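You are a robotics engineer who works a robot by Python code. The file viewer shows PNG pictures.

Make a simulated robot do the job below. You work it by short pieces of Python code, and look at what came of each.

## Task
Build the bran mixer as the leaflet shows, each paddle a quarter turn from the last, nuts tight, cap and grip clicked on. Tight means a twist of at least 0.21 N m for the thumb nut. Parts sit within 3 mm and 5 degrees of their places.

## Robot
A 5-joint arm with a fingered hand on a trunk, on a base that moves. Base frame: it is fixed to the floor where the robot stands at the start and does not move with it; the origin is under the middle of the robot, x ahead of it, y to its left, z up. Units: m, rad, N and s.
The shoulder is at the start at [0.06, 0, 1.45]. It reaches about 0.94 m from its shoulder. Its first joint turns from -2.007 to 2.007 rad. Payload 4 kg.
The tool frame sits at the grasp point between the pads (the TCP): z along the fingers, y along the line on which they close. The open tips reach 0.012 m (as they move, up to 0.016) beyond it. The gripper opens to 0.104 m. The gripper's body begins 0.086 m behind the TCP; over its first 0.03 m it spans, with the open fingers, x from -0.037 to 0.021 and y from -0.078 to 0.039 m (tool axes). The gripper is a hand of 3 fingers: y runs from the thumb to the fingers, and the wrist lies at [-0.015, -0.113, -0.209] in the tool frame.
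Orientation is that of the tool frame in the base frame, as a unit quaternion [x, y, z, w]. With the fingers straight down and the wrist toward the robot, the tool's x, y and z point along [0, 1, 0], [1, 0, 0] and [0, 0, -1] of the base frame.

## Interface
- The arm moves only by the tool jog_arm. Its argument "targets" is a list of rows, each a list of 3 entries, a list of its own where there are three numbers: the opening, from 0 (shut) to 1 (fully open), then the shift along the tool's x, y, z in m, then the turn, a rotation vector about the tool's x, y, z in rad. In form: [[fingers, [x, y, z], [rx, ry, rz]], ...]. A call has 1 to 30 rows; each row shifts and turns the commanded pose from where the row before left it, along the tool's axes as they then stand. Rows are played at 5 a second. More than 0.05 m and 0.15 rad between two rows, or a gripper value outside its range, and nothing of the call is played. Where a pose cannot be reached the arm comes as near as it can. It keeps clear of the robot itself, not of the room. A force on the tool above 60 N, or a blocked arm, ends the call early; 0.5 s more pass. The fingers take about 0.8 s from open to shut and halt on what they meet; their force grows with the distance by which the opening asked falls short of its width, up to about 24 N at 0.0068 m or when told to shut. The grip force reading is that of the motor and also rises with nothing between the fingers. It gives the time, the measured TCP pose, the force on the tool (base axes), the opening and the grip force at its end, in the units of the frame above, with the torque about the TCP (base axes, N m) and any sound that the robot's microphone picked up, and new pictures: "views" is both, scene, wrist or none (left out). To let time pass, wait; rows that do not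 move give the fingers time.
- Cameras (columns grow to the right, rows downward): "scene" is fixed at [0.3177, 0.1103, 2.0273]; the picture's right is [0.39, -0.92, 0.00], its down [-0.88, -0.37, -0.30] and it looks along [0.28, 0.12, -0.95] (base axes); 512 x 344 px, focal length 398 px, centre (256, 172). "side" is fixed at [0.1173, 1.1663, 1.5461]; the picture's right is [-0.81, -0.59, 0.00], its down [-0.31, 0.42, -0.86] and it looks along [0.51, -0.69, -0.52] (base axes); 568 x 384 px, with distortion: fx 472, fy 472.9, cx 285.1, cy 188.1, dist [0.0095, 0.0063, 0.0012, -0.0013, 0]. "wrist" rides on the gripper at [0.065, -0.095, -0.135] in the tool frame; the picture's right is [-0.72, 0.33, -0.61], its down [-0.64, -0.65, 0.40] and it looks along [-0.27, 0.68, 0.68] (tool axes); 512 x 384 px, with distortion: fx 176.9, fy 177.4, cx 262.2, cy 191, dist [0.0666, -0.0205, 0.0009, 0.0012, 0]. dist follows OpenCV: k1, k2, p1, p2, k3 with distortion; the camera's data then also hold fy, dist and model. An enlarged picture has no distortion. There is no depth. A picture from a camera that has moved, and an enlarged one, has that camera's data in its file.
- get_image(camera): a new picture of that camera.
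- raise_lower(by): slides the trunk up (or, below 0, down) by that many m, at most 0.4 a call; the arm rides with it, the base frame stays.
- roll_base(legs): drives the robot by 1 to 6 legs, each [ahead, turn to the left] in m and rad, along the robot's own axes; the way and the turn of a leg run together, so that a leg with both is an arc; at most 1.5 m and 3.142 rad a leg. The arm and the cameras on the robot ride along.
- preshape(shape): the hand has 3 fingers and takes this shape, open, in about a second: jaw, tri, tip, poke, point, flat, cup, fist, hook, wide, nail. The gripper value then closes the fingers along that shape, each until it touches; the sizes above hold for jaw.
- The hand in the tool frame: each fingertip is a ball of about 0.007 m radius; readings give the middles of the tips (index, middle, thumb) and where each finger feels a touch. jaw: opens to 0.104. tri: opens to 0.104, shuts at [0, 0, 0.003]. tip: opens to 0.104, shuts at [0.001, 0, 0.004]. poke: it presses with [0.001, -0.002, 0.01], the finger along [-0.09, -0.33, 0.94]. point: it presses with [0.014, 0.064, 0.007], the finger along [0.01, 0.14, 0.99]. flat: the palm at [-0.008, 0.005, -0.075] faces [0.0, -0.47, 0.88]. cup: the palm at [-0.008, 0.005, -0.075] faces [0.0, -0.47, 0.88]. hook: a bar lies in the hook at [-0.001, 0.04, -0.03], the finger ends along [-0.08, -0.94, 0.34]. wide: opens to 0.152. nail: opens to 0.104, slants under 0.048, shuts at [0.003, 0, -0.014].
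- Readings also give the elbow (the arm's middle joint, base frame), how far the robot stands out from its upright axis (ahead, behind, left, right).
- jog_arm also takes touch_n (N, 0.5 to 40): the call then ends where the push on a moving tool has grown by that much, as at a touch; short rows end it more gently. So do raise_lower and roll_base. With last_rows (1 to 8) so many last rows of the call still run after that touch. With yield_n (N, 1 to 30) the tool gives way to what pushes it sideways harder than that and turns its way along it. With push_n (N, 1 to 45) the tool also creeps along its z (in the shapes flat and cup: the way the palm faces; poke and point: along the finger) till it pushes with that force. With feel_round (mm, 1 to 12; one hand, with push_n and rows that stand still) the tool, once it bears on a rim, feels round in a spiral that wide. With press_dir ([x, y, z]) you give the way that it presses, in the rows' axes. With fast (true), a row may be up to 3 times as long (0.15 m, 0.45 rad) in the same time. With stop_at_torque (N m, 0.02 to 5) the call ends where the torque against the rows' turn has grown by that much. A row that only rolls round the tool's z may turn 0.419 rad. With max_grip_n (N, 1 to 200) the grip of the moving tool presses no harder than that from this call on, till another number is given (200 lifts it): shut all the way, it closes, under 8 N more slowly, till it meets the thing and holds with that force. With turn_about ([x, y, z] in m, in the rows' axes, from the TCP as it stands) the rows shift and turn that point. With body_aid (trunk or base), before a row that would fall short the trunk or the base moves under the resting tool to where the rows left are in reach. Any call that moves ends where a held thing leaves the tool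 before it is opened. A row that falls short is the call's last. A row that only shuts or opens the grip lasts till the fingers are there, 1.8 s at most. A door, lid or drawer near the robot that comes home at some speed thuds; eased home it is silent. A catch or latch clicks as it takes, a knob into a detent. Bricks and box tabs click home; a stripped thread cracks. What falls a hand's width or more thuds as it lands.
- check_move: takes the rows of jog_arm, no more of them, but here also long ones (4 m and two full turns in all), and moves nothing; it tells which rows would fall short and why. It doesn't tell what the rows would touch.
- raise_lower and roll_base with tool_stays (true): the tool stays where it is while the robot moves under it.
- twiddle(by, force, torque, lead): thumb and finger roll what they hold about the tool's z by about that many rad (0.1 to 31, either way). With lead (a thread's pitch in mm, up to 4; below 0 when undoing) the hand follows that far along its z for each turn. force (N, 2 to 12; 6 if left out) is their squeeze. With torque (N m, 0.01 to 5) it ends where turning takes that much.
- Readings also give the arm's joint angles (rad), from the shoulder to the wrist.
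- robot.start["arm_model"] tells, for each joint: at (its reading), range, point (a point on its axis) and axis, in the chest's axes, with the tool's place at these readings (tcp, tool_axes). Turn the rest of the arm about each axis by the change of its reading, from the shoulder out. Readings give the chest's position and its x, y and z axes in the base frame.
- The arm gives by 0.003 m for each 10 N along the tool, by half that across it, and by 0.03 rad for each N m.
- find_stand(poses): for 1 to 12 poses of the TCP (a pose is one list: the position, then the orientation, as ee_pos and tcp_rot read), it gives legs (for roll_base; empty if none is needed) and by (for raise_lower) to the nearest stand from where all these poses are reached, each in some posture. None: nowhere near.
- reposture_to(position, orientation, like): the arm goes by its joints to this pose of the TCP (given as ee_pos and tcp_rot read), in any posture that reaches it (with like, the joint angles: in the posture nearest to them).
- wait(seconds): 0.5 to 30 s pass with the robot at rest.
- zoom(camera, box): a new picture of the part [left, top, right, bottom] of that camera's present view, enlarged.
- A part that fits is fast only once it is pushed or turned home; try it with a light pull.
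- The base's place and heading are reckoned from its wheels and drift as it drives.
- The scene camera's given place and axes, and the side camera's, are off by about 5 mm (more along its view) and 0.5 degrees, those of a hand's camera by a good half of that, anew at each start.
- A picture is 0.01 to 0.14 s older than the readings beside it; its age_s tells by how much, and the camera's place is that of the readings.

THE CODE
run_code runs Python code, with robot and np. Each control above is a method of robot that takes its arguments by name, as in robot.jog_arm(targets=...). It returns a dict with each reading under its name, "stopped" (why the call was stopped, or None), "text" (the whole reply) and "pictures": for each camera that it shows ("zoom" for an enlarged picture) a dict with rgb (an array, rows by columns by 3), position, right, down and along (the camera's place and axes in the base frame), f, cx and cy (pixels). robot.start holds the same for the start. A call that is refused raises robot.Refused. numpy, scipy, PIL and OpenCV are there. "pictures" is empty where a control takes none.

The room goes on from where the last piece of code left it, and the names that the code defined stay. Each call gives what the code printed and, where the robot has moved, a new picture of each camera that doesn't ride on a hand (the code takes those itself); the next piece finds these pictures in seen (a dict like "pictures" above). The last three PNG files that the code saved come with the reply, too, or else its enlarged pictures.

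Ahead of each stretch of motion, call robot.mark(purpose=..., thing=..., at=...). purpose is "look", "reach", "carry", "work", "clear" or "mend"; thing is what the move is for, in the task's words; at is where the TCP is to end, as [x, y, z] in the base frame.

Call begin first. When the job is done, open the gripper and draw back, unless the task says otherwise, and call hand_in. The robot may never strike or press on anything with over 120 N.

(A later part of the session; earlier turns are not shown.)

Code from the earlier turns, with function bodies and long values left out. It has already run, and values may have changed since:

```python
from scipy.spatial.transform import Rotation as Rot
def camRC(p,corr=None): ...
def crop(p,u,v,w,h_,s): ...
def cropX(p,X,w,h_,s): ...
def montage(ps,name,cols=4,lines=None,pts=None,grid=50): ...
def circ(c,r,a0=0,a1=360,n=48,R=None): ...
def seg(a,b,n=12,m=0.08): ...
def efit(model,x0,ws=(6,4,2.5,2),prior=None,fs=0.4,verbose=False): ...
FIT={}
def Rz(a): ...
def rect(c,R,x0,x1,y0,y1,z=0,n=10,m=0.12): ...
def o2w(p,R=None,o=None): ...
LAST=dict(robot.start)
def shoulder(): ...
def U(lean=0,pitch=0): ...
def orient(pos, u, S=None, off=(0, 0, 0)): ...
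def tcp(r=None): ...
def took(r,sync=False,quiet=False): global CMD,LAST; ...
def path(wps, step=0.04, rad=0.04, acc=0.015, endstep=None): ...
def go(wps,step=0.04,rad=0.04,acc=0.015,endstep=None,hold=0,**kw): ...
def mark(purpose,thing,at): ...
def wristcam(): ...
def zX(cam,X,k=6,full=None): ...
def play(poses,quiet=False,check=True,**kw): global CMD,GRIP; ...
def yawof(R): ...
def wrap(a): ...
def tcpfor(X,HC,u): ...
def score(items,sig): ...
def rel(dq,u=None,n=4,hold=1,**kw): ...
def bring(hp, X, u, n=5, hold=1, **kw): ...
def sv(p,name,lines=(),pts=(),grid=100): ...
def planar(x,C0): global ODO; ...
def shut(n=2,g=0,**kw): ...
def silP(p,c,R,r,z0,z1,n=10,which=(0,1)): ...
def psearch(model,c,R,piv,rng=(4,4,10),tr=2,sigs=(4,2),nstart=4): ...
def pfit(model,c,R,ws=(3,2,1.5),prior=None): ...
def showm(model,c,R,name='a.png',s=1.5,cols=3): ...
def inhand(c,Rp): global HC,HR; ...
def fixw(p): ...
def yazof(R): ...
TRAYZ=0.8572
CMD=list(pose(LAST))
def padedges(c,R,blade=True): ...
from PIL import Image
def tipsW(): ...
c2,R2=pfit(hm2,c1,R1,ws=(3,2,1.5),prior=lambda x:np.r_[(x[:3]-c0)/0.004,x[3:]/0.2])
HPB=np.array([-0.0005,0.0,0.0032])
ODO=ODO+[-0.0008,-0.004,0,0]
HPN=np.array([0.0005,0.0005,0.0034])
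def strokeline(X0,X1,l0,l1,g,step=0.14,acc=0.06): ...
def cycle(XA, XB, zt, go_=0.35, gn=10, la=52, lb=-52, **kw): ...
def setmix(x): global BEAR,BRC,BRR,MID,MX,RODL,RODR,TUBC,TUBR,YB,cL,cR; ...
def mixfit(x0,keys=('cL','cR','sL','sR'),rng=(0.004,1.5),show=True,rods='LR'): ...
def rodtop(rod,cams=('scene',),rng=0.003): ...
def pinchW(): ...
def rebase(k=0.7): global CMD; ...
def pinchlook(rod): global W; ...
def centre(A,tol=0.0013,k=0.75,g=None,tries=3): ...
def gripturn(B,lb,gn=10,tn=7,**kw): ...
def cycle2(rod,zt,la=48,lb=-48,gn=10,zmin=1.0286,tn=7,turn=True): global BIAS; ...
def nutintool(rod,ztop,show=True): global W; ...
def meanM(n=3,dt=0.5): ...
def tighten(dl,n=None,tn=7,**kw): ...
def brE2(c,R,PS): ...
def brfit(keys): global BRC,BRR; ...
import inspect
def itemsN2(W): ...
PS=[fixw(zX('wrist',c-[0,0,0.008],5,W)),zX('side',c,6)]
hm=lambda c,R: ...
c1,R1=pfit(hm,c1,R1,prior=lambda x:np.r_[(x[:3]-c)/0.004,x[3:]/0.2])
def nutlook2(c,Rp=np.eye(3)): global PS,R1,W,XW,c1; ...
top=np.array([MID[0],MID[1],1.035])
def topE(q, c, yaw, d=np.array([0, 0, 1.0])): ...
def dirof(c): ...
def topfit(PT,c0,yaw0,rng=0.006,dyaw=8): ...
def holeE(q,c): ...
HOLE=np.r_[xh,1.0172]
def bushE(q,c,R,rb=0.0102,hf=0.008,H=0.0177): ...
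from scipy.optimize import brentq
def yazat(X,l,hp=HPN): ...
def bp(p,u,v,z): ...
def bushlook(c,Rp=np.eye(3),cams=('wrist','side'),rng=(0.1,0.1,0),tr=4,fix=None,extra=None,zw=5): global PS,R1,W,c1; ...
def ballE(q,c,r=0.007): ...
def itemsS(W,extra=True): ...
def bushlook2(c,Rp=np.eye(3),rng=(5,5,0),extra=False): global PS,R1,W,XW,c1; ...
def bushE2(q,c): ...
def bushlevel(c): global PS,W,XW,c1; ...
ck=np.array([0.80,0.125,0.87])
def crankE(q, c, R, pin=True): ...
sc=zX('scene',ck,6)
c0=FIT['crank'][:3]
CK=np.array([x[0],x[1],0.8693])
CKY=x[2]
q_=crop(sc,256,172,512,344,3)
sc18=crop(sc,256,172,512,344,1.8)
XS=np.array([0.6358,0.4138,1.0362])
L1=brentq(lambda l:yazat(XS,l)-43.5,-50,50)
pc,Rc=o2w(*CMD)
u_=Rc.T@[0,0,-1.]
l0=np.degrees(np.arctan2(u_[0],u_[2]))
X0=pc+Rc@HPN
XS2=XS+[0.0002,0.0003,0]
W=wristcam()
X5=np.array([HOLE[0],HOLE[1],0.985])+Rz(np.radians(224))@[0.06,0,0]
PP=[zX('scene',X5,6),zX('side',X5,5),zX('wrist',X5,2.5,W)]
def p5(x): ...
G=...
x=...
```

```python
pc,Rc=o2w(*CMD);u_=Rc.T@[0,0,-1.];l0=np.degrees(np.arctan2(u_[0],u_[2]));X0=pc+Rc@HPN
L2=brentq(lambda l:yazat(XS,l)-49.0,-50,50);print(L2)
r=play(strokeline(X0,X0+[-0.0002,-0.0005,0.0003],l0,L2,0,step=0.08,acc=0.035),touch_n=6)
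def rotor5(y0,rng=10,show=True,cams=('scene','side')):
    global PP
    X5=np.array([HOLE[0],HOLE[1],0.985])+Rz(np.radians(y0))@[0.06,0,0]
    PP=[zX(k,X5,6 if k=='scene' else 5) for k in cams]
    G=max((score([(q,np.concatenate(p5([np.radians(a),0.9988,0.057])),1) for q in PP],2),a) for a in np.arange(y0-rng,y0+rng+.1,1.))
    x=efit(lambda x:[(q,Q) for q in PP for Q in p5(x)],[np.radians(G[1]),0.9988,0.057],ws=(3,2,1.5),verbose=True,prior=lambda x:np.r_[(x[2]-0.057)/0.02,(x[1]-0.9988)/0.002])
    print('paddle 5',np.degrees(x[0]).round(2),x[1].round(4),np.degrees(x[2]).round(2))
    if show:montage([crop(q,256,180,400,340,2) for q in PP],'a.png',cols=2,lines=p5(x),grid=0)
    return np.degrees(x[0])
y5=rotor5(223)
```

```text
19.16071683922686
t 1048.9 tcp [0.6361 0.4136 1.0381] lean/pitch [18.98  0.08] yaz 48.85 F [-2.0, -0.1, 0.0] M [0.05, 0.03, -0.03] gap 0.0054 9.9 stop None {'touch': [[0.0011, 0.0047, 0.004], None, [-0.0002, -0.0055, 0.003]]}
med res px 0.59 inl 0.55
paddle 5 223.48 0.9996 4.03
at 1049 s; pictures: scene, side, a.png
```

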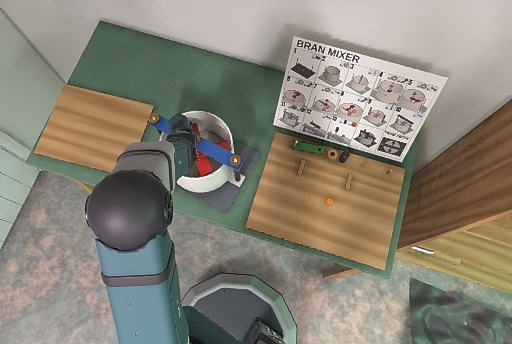

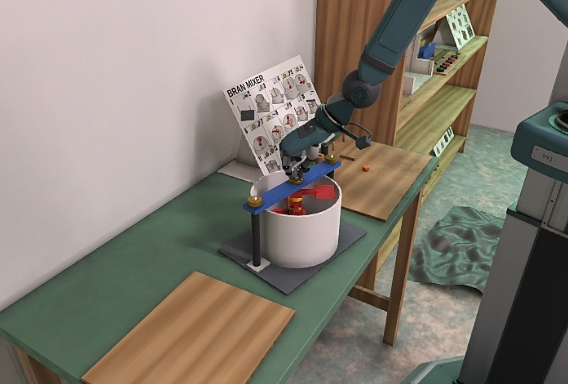

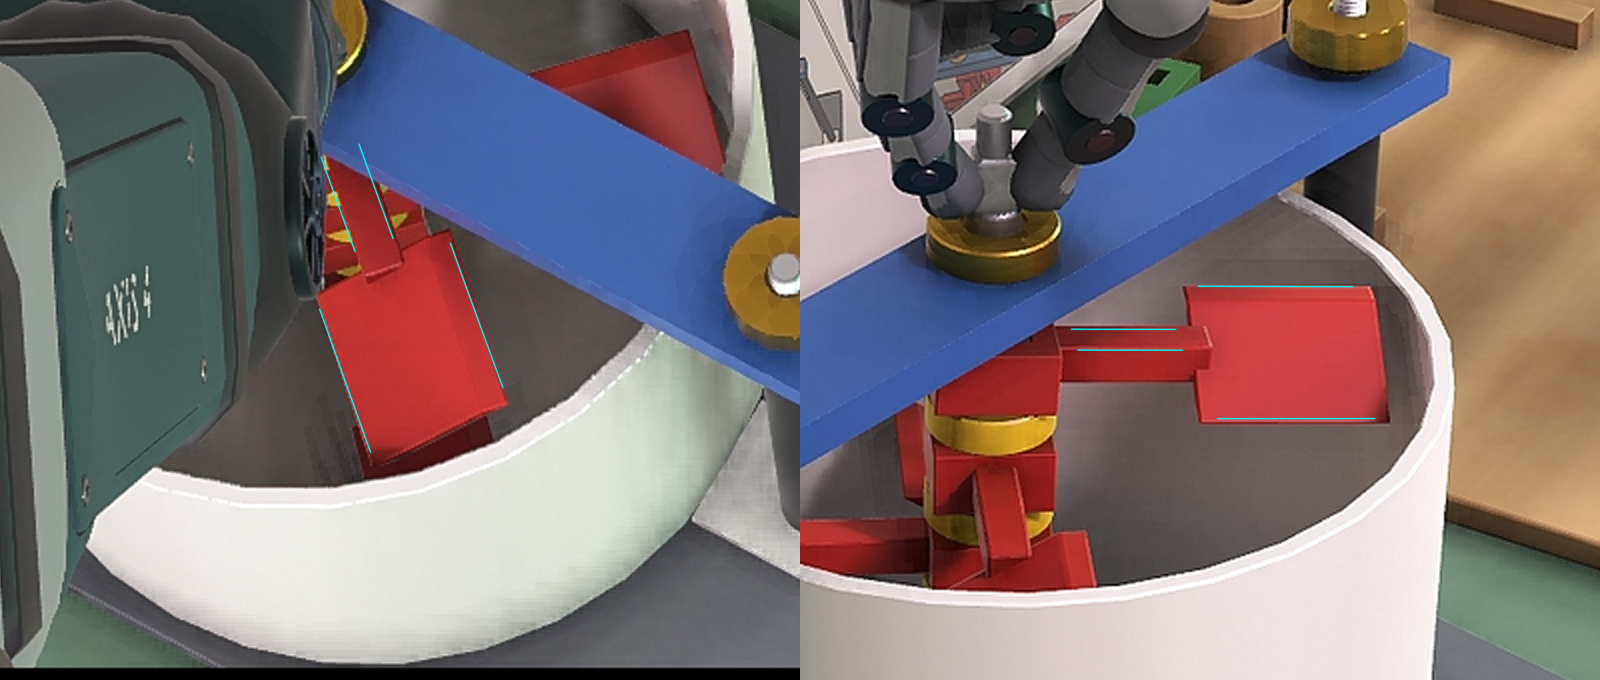

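```python
pc,Rc=o2w(*CMD);u_=Rc.T@[0,0,-1.]
uk=U(11,-1.0)
GK=CK+Rz(CKY)@[0.036,0,0];GK[2]=TRAYZ+0.0097
qk=tcpfor(GK,HPB,uk)
mark('clear','shaft',pc+[0,0,0.04])
ps=[(0.2,pc,Rc)]+path([(pc+[0,0,0.008],u_,0.2),(pc+[0.003,-0.006,0.045],u_,0.22),([0.70,0.26,1.075],uk,0.3),([0.765,0.16,0.985],uk,0.35)],step=0.044,rad=0.03,acc=0.01,endstep=0.02)
ps=[(max(g,0.2),a,b) for g,a,b in ps]
r=play(ps[:4]+ps[4:])
mark('reach','crank',qk)
r=robot.preshape(shape='jaw');took(r,sync=True);GRIP=1.0
r=go([(qk+[-0.008,0.005,0.07],uk,0.45),(qk+[0,0,0.03],uk,0.36)],step=0.04,rad=0.02,acc=0.015,endstep=0.008,hold=1,max_grip_n=200)
print(LAST['fingertips'])
W=wristcam();w=zX('wrist',GK,3.2,W)
x=efit(lambda x:[(w,Q) for Q in crankE(w,np.array(x[:3]),Rz(x[3]))],[*CK,CKY],ws=(6,4,2.5,1.5),verbose=True,prior=lambda x:np.r_[(x[2]-0.8693)/0.001]);print(x[:3],np.degrees(x[3]))
sv(crop(w,256,192,512,384,2),'a.png',lines=crankE(w,x[:3],Rz(x[3])),grid=0)
Image.open('a.png').save('b.png')
y5=rotor5(223)
```

```text
t 1052.4 tcp [0.7658 0.1582 0.984 ] lean/pitch [10.99 -0.74] yaz 11.27 F [0.4, -0.1, -0.2] M [0.0, -0.02, -0.03] gap 0.0348 0.0 stop None {}
t 1053.3 tcp [0.7657 0.1583 0.9842] lean/pitch [11.   -0.73] yaz 11.36 F [-0.1, -0.3, -1.2] M [0.0, 0.02, -0.01] gap 0.0992 0.0 stop None {}
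t 1055.2 tcp [0.7968 0.1246 0.901 ] lean/pitch [10.99 -1.16] yaz 8.54 F [-0.1, 1.2, 0.8] M [-0.01, -0.02, 0.04] gap 0.0359 0.0 stop None {}
[[0.0058, 0.0233, 0.0038], [-0.0109, 0.0259, 0.0042], [-0.0006, -0.0245, 0.003]]
med res px 0.18 inl 0.89
[0.8056 0.0871 0.8696] 100.63405959371624
med res px 0.39 inl 0.66
paddle 5 222.89 0.9988 3.5
at 1055 s; pictures: scene, side, b.png, a.png
```

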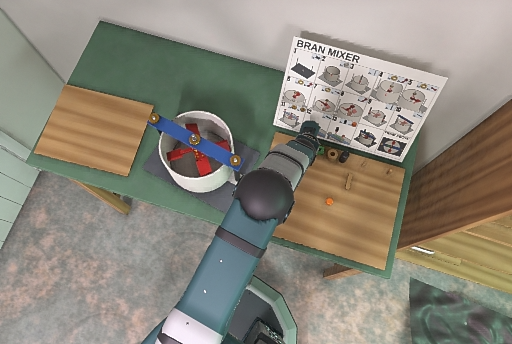

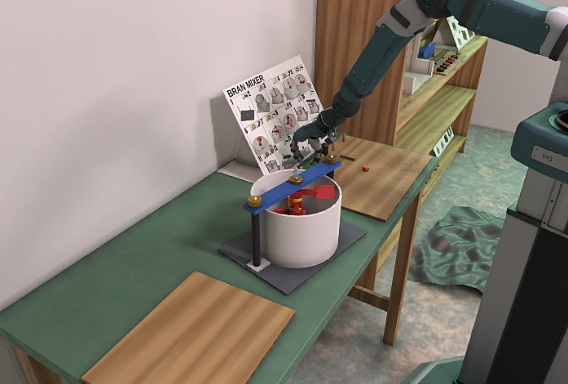

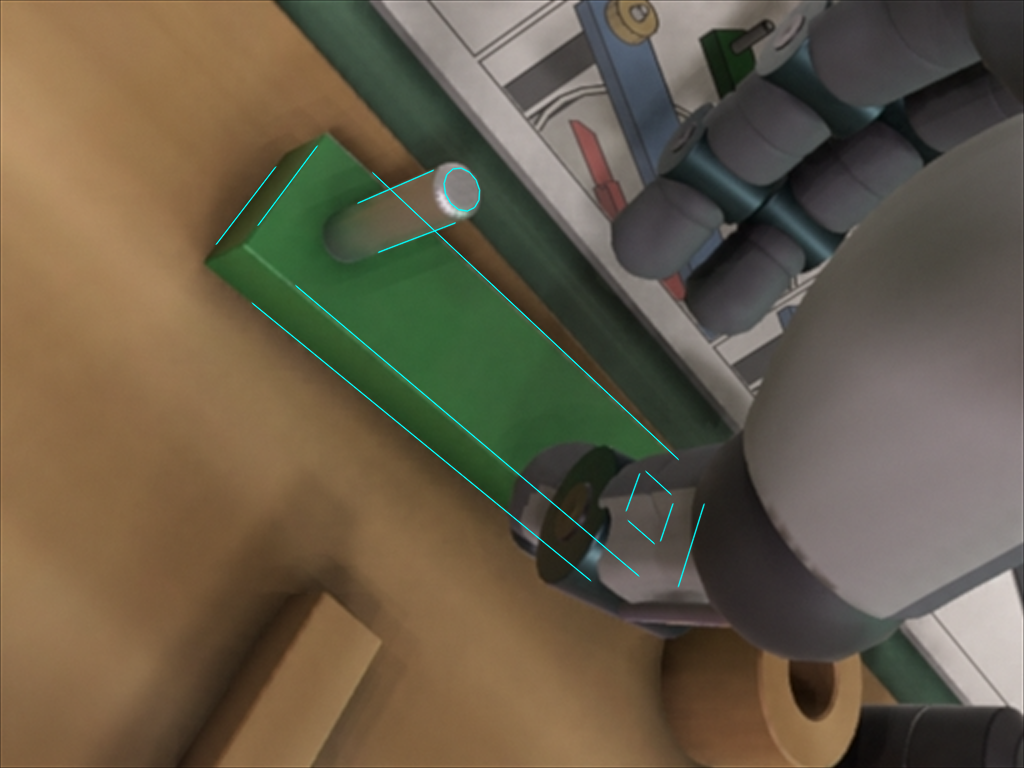

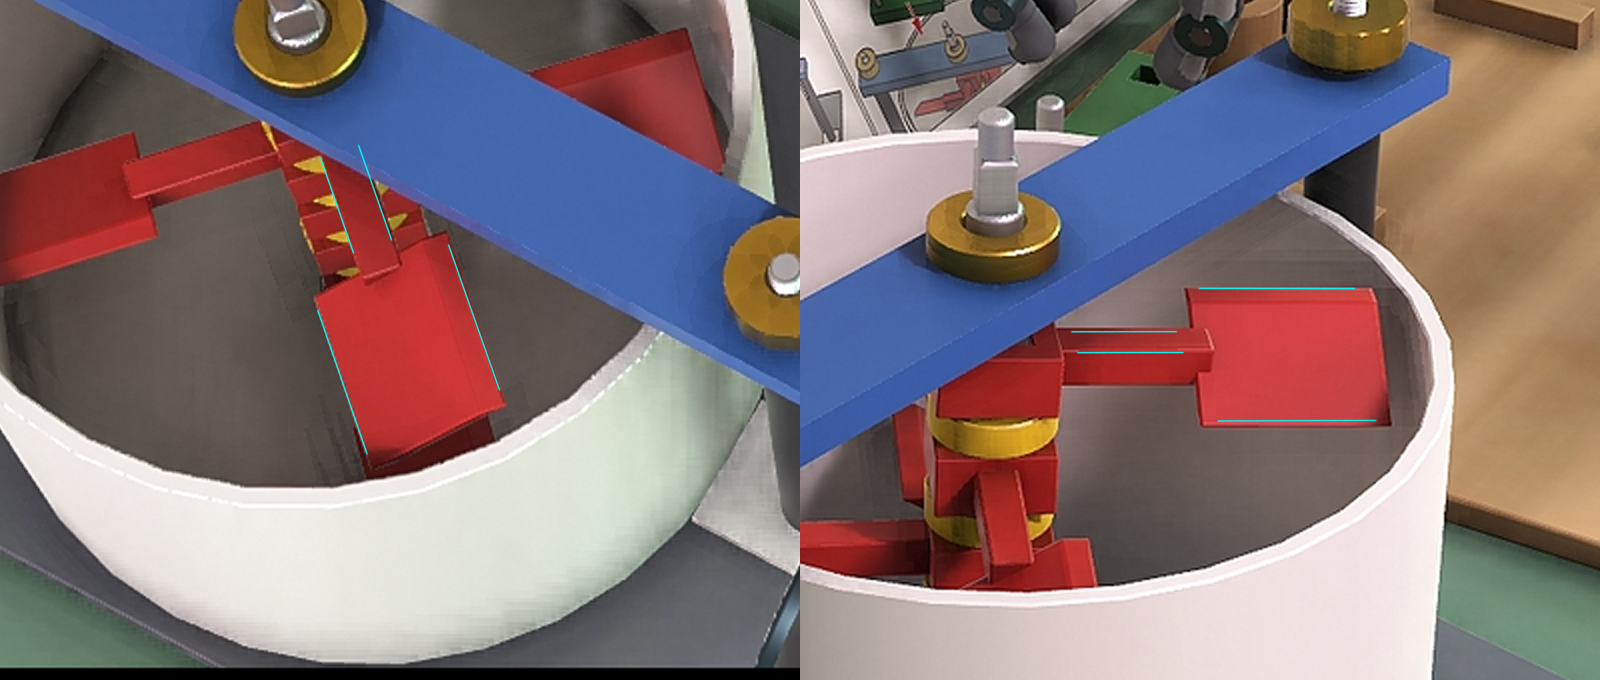

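```python
CK=np.array([0.8057,0.0873,0.8693]);CKY=np.radians(100.7)
GK=CK+Rz(CKY)@[0.036,0,0];GK[2]=TRAYZ+0.0095
r=bring(HPB,GK+[0,0,0.008],uk,n=3,hold=0)
r=bring(HPB,GK-[0,0,0.002],uk,n=3,hold=0,touch_n=2.5)
p,R=tcp();print([round(t[2]-TRAYZ,4) for t in tipsW()],[(Rz(CKY).T@(t-CK)).round(4) for t in tipsW()])
W=wristcam();w=zX('wrist',GK,4,W);sv(crop(w,256,192,512,384,2),'a.png',lines=crankE(w,CK,Rz(CKY)),grid=0)
```

```text
t 1056.2 tcp [0.7985 0.1237 0.8774] lean/pitch [10.89 -0.94] yaz 8.36 F [0.0, -0.1, 0.2] M [-0.01, 0.01, 0.01] gap 0.0368 0.1 stop None {}
t 1057.5 tcp [0.8003 0.1242 0.8703] lean/pitch [10.99 -1.18] yaz 8.38 F [0.1, -0.4, 0.4] M [0.0, 0.0, 0.02] gap 0.0373 0.0 stop stopped in row 3: the force on the tool changed by as much as was asked; the commanded pose now lies on the row's line, as far along as the tool got {'touch': [None, None, [0.004, -0.0302, 0.0124]]}
[np.float64(0.0084), np.float64(0.0111), np.float64(0.0096)] [array([ 0.0418, -0.0274, -0.0037]), array([ 0.0244, -0.0274, -0.001 ]), array([ 0.0383,  0.025 , -0.0025])]
at 1058 s; pictures: scene, side, a.png
```

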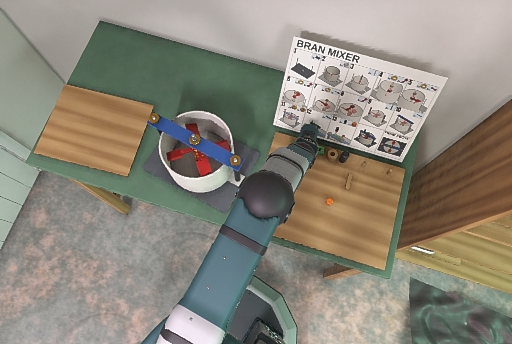

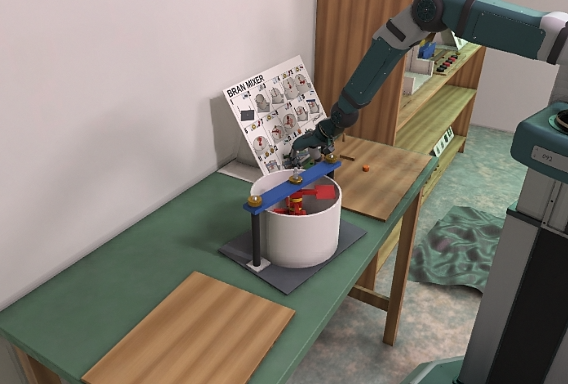

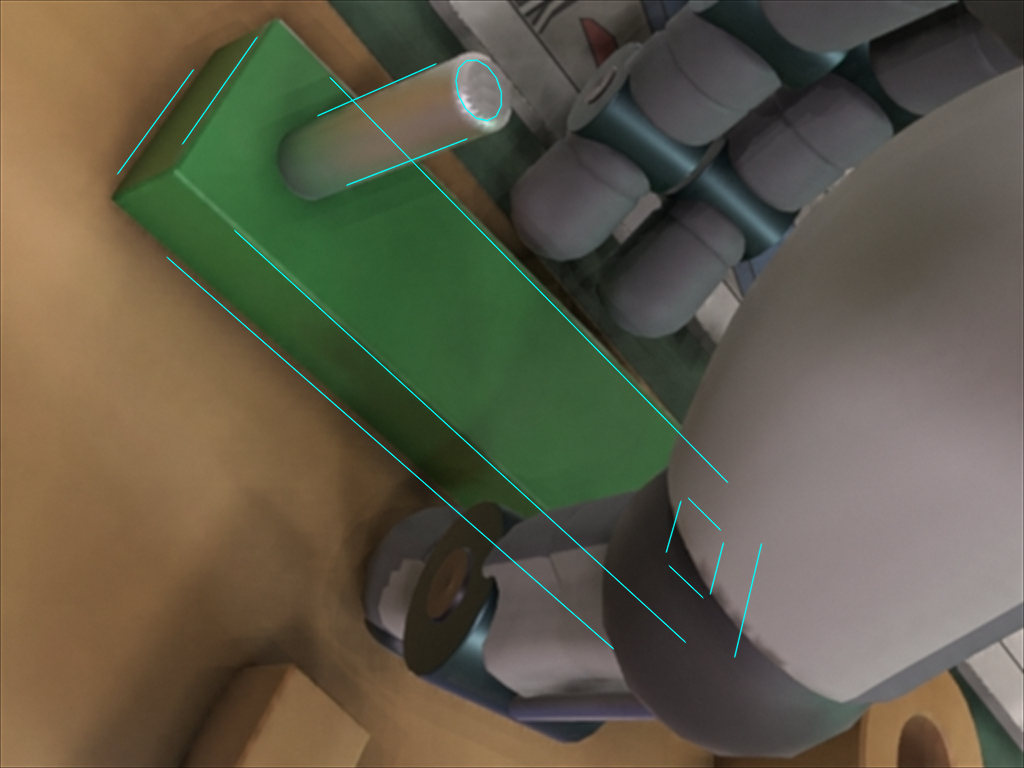

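```python
r=rel([-0.0007,-0.0001,0.0001],n=1,hold=1,g=0,max_grip_n=12)
if LAST['finger_force']<9:r=shut(2,g=0)
print(LAST['fingertips'],[(Rz(CKY).T@(t-CK)).round(4) for t in tipsW()])
def cranklook(c,Rp,cams=('wrist',),rng=(3,3,3),fix=False,zw=3.2,tr=2):
    global W,PS,c1,R1
    if not fix:W=wristcam()
    m_=c+Rp@[0.038,0,0.005]
    PS=[(fixw(zX('wrist',m_,zw,W)) if fix else zX('wrist',m_,zw,W)) if k=='wrist' else zX(k,m_,6) for k in cams]
    hm=lambda c,R:[(q,Q) for q in PS for Q in crankE(q,c,R)]
    c1,R1=psearch(hm,c,Rp,m_,rng=rng,tr=tr,nstart=2);c1,R1=pfit(hm,c1,R1,prior=lambda x:np.r_[(x[:3]-c)/0.004,x[3:]/0.2])
    showm(hm,c1,R1,s=1.7,cols=2);inhand(c1,R1);print('yaw',np.degrees(yawof(R1)).round(2),'pin end up',np.degrees(R1[2,0]).round(2),'roll',np.degrees(R1[2,1]).round(2))
cranklook(CK,Rz(CKY))
```

```text
t 1058.8 tcp [0.7977 0.1228 0.8689] lean/pitch [10.99 -1.18] yaz 8.38 F [0.1, 0.7, 0.3] M [-0.01, -0.01, 0.0] gap 0.0244 11.8 stop None {'touch': [[0.0071, 0.0136, 0.0029], [-0.0105, 0.0114, 0.0037], [0.0003, -0.0116, 0.0023]]}
[[0.0059, 0.0193, 0.0034], [-0.0111, 0.0177, 0.0035], [0.0014, -0.0154, 0.0016]] [array([ 0.0407, -0.0183, -0.0045]), array([ 0.0241, -0.016 , -0.0014]), array([ 0.038 ,  0.0166, -0.0026])]
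med res px 0.24 inl 0.77
c [0.7987 0.088  0.8709] up [-0.0012  0.0162  0.9999] yaw 90.46 | in hand [-0.0344 -0.004   0.0045] lean/pitch [10.06 -1.25] yaw 82.08
yaw 90.46 pin end up -0.93 roll -0.06
at 1059 s; pictures: scene, side, a.png
```

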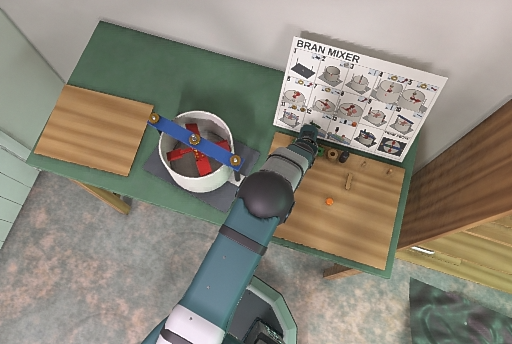

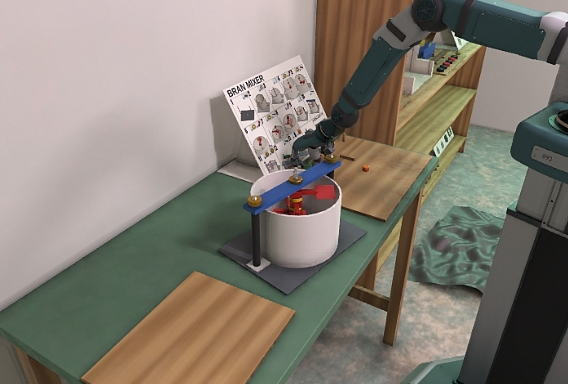

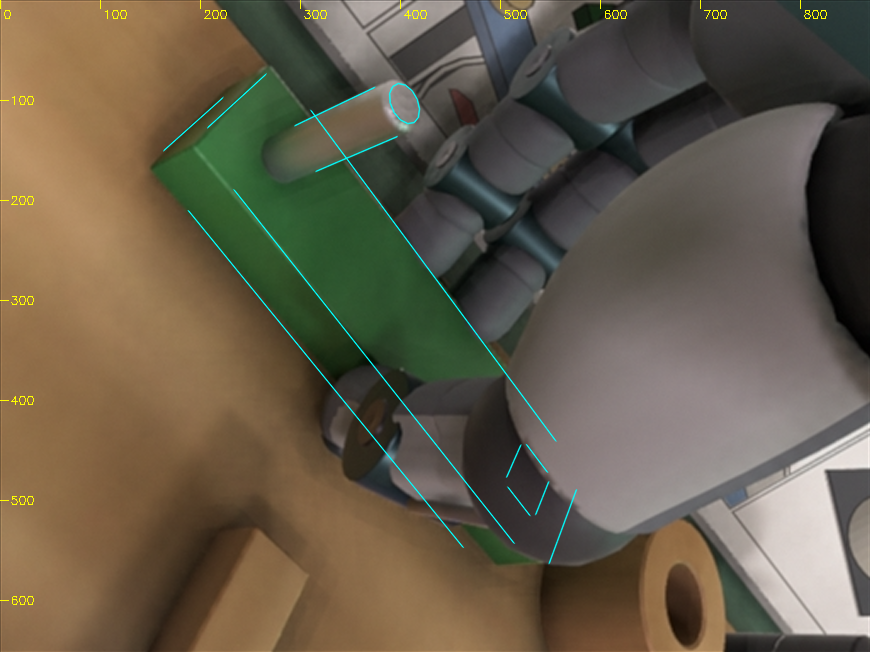

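```python
mark('carry','crank',[0.608,0.444,1.035])
p,R=tcp();HCK=R.T@(c1-p);HRK=R.T@R1
p0=o2w(*CMD)[0];r=go([(p0+[0,0,0.012],uk),(p0+[-0.012,0.004,0.045],uk)],step=0.014,rad=0.006,acc=0.004,endstep=0.008,hold=1);print(LAST['fingertips'])
p,R=tcp();cranklook(p+R@HCK,R@HRK,cams=('wrist','side'))
```

```text
t 1060.5 tcp [0.7877 0.1277 0.9143] lean/pitch [10.9  -1.09] yaz 8.54 F [0.3, 0.6, -1.4] M [0.0, 0.0, 0.02] gap 0.0222 11.7 stop None {'touch': [[0.0071, 0.013, 0.0034], [-0.0102, 0.0124, 0.0039], [-0.0001, -0.0114, 0.0019]]}
[[0.0067, 0.018, 0.0033], [-0.0122, 0.0175, 0.0038], [0.001, -0.0169, 0.0021]]
med res px 0.28 inl 0.76
c [0.7917 0.0892 0.9141] up [-0.0072  0.0209  0.9998] yaw 92.6 | in hand [-0.0379 -0.0018  0.0074] lean/pitch [ 9.66 -0.86] yaw 84.07
yaw 92.6 pin end up -1.21 roll -0.36
at 1061 s; pictures: scene, side, a.png
```

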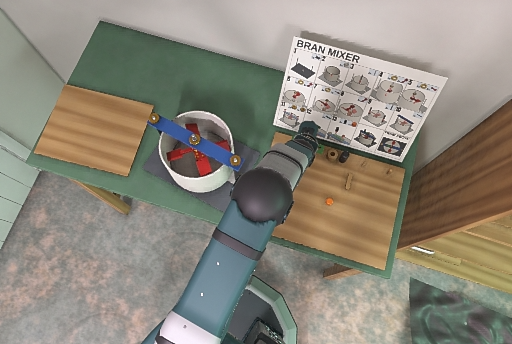

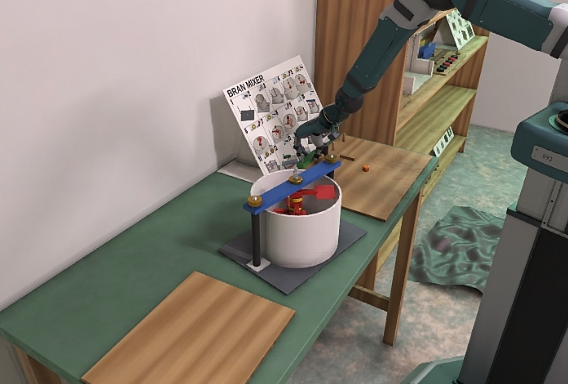

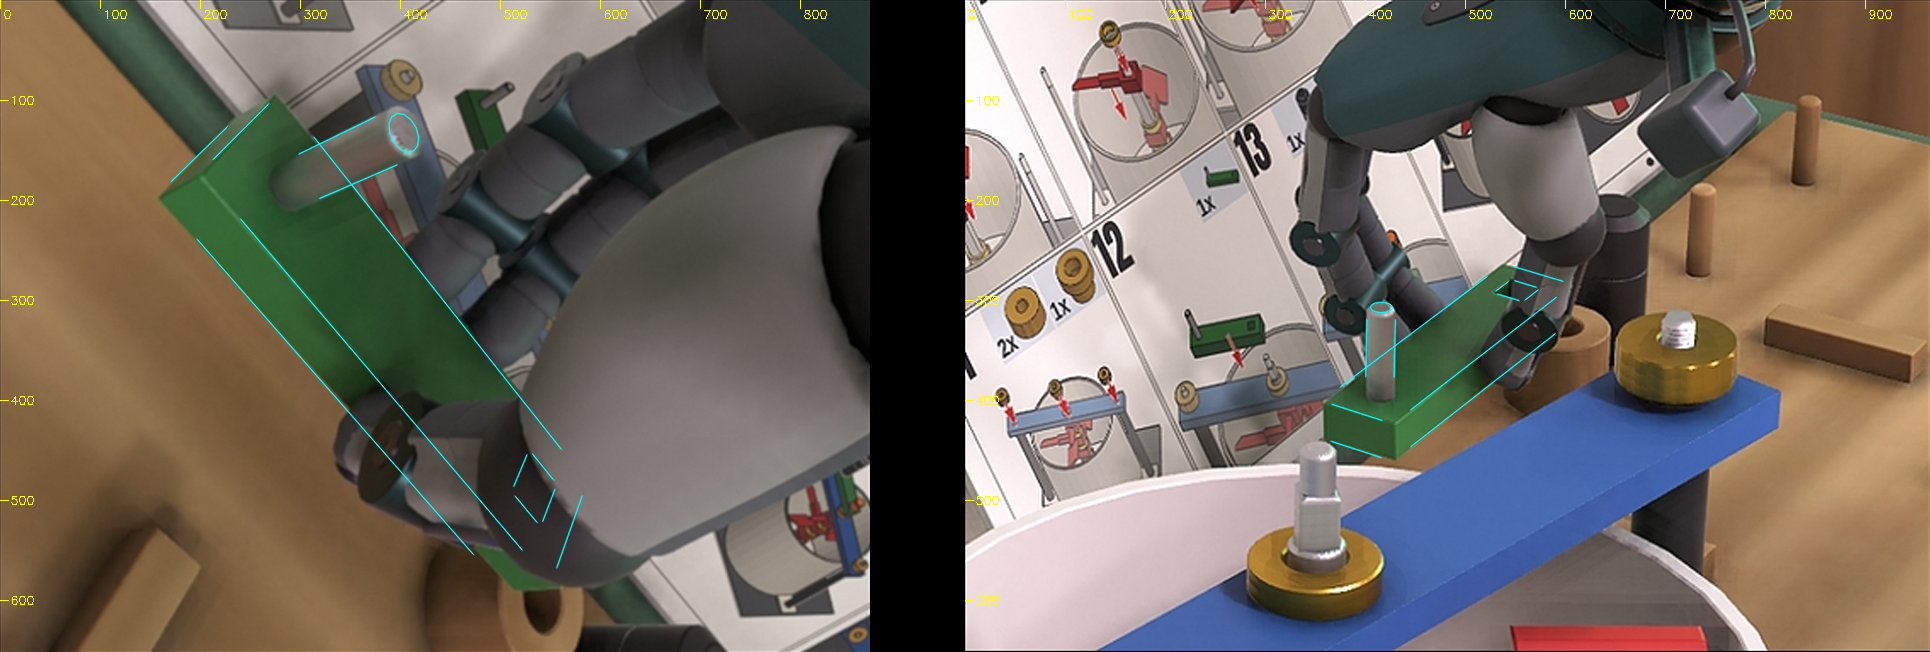

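```python
r=took(robot.wait(seconds=1.0));print(LAST['fingertips'])
cranklook(c1,R1,cams=('wrist','side'),rng=(1,1,1),tr=1)
p,R=tcp();HCK=R.T@(c1-p);HRK=R.T@R1
S0=shoulder();hd=np.radians(78.3)
def crankpose(Xh,u,S=None):
    R=orient(Xh,u,S,HCK);return Xh-R@HCK,R
ulev=HRK@[0,0,-1.]
for back in(0,0.06,0.09,0.12,0.15):
    S=S0-back*np.array([np.cos(hd),np.sin(hd),0])
    out=[]
    for dl in(0,1.5):
        l=np.degrees(np.arctan2(ulev[0],ulev[2]))+dl;u=U(l,np.degrees(np.arcsin(ulev[1])))
        q,R=crankpose(np.array([HOLE[0],HOLE[1],1.05]),u,S);out.append(np.degrees(yawof(R@HRK)).round(1))
    print(back,out,np.hypot(*(q-S)[:2]).round(3))
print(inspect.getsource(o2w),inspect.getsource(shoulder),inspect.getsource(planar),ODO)
```

```text
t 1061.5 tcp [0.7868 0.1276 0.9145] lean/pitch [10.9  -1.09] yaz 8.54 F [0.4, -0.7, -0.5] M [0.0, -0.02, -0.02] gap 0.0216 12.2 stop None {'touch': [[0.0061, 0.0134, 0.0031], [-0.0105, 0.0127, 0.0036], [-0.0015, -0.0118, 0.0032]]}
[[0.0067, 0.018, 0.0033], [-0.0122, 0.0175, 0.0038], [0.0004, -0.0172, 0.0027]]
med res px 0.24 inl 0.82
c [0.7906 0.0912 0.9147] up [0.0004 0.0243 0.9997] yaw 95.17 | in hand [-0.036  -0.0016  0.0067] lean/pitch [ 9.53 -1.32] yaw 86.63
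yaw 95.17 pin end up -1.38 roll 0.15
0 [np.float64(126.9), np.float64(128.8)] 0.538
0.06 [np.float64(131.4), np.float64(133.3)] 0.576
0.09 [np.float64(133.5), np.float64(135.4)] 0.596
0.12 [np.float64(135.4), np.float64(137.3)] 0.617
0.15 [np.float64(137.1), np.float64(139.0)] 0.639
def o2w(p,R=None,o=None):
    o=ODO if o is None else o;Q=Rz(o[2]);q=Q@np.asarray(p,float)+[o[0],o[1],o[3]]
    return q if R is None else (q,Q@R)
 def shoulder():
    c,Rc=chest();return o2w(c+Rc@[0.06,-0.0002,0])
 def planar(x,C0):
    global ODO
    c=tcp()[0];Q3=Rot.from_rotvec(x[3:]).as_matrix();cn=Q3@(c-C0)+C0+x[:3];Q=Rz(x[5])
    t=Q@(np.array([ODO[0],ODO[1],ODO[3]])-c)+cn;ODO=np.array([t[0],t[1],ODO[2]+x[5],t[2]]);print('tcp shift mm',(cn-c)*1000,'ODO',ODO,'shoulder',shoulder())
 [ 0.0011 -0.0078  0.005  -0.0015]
at 1062 s; pictures: scene, side, a.png
```

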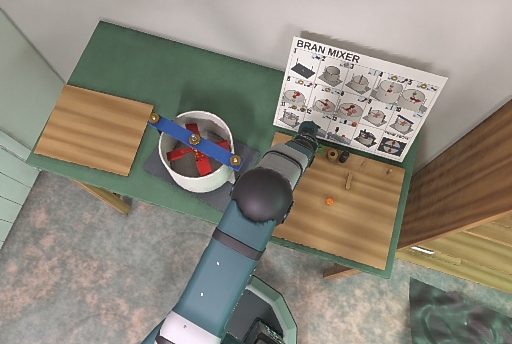

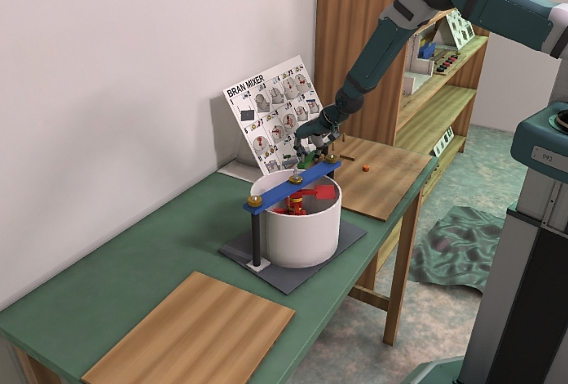

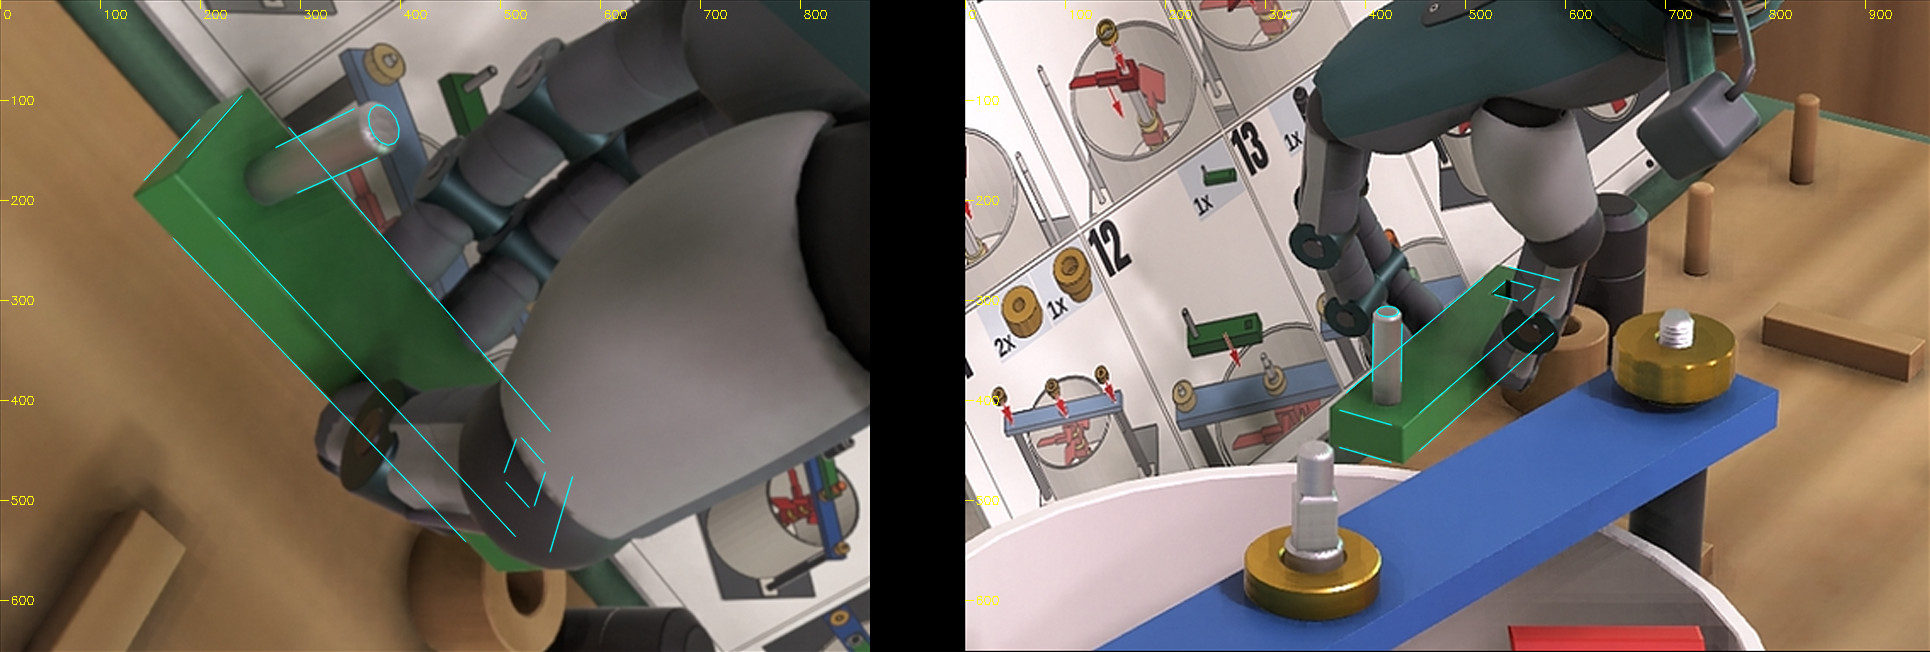

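```python
uc=U(10.8,-1.2)
q,R_=crankpose(np.array([HOLE[0],HOLE[1],1.0755]),uc)
r=go([([0.765,0.15,1.01],uc),([0.70,0.26,1.105],uc),(q+[0.008,-0.02,0.012],uc),(q,uc)],step=0.04,rad=0.07,acc=0.011,endstep=0.006,hold=3)
print(LAST['fingertips'])
p,R=tcp();cranklook(p+R@HCK,R@HRK,cams=('scene','side','wrist'),rng=(2,2,4),tr=3)
Image.open('a.png').save('b.png')
c_=c1
montage([cropX(zX('scene',c_,6),c_,220,200,4),cropX(zX('side',c_,6),c_-[0,0,0.015],240,200,4)],'a.png',cols=2,grid=0)
```

```text
t 1065.4 tcp [0.6132 0.4424 1.0732] lean/pitch [10.89 -1.24] yaz 42.01 F [0.5, -0.3, -1.0] M [-0.01, 0.0, 0.02] gap 0.0222 12.1 stop None {'touch': [[0.005, 0.0126, 0.0028], [-0.0105, 0.0128, 0.0045], [-0.0015, -0.0118, 0.0028]]}
[[0.0049, 0.0167, 0.0023], [-0.011, 0.0168, 0.0048], [-0.0013, -0.0178, 0.0028]]
med res px 0.29 inl 0.67
c [0.6377 0.4133 1.073 ] up [-0.0174  0.0192  0.9997] yaw 130.01 | in hand [-0.0372 -0.0013  0.0073] lean/pitch [ 9.41 -1.23] yaw 88.0
yaw 130.01 pin end up -1.48 roll -0.06
at 1065 s; pictures: scene, side, b.png, a.png
```

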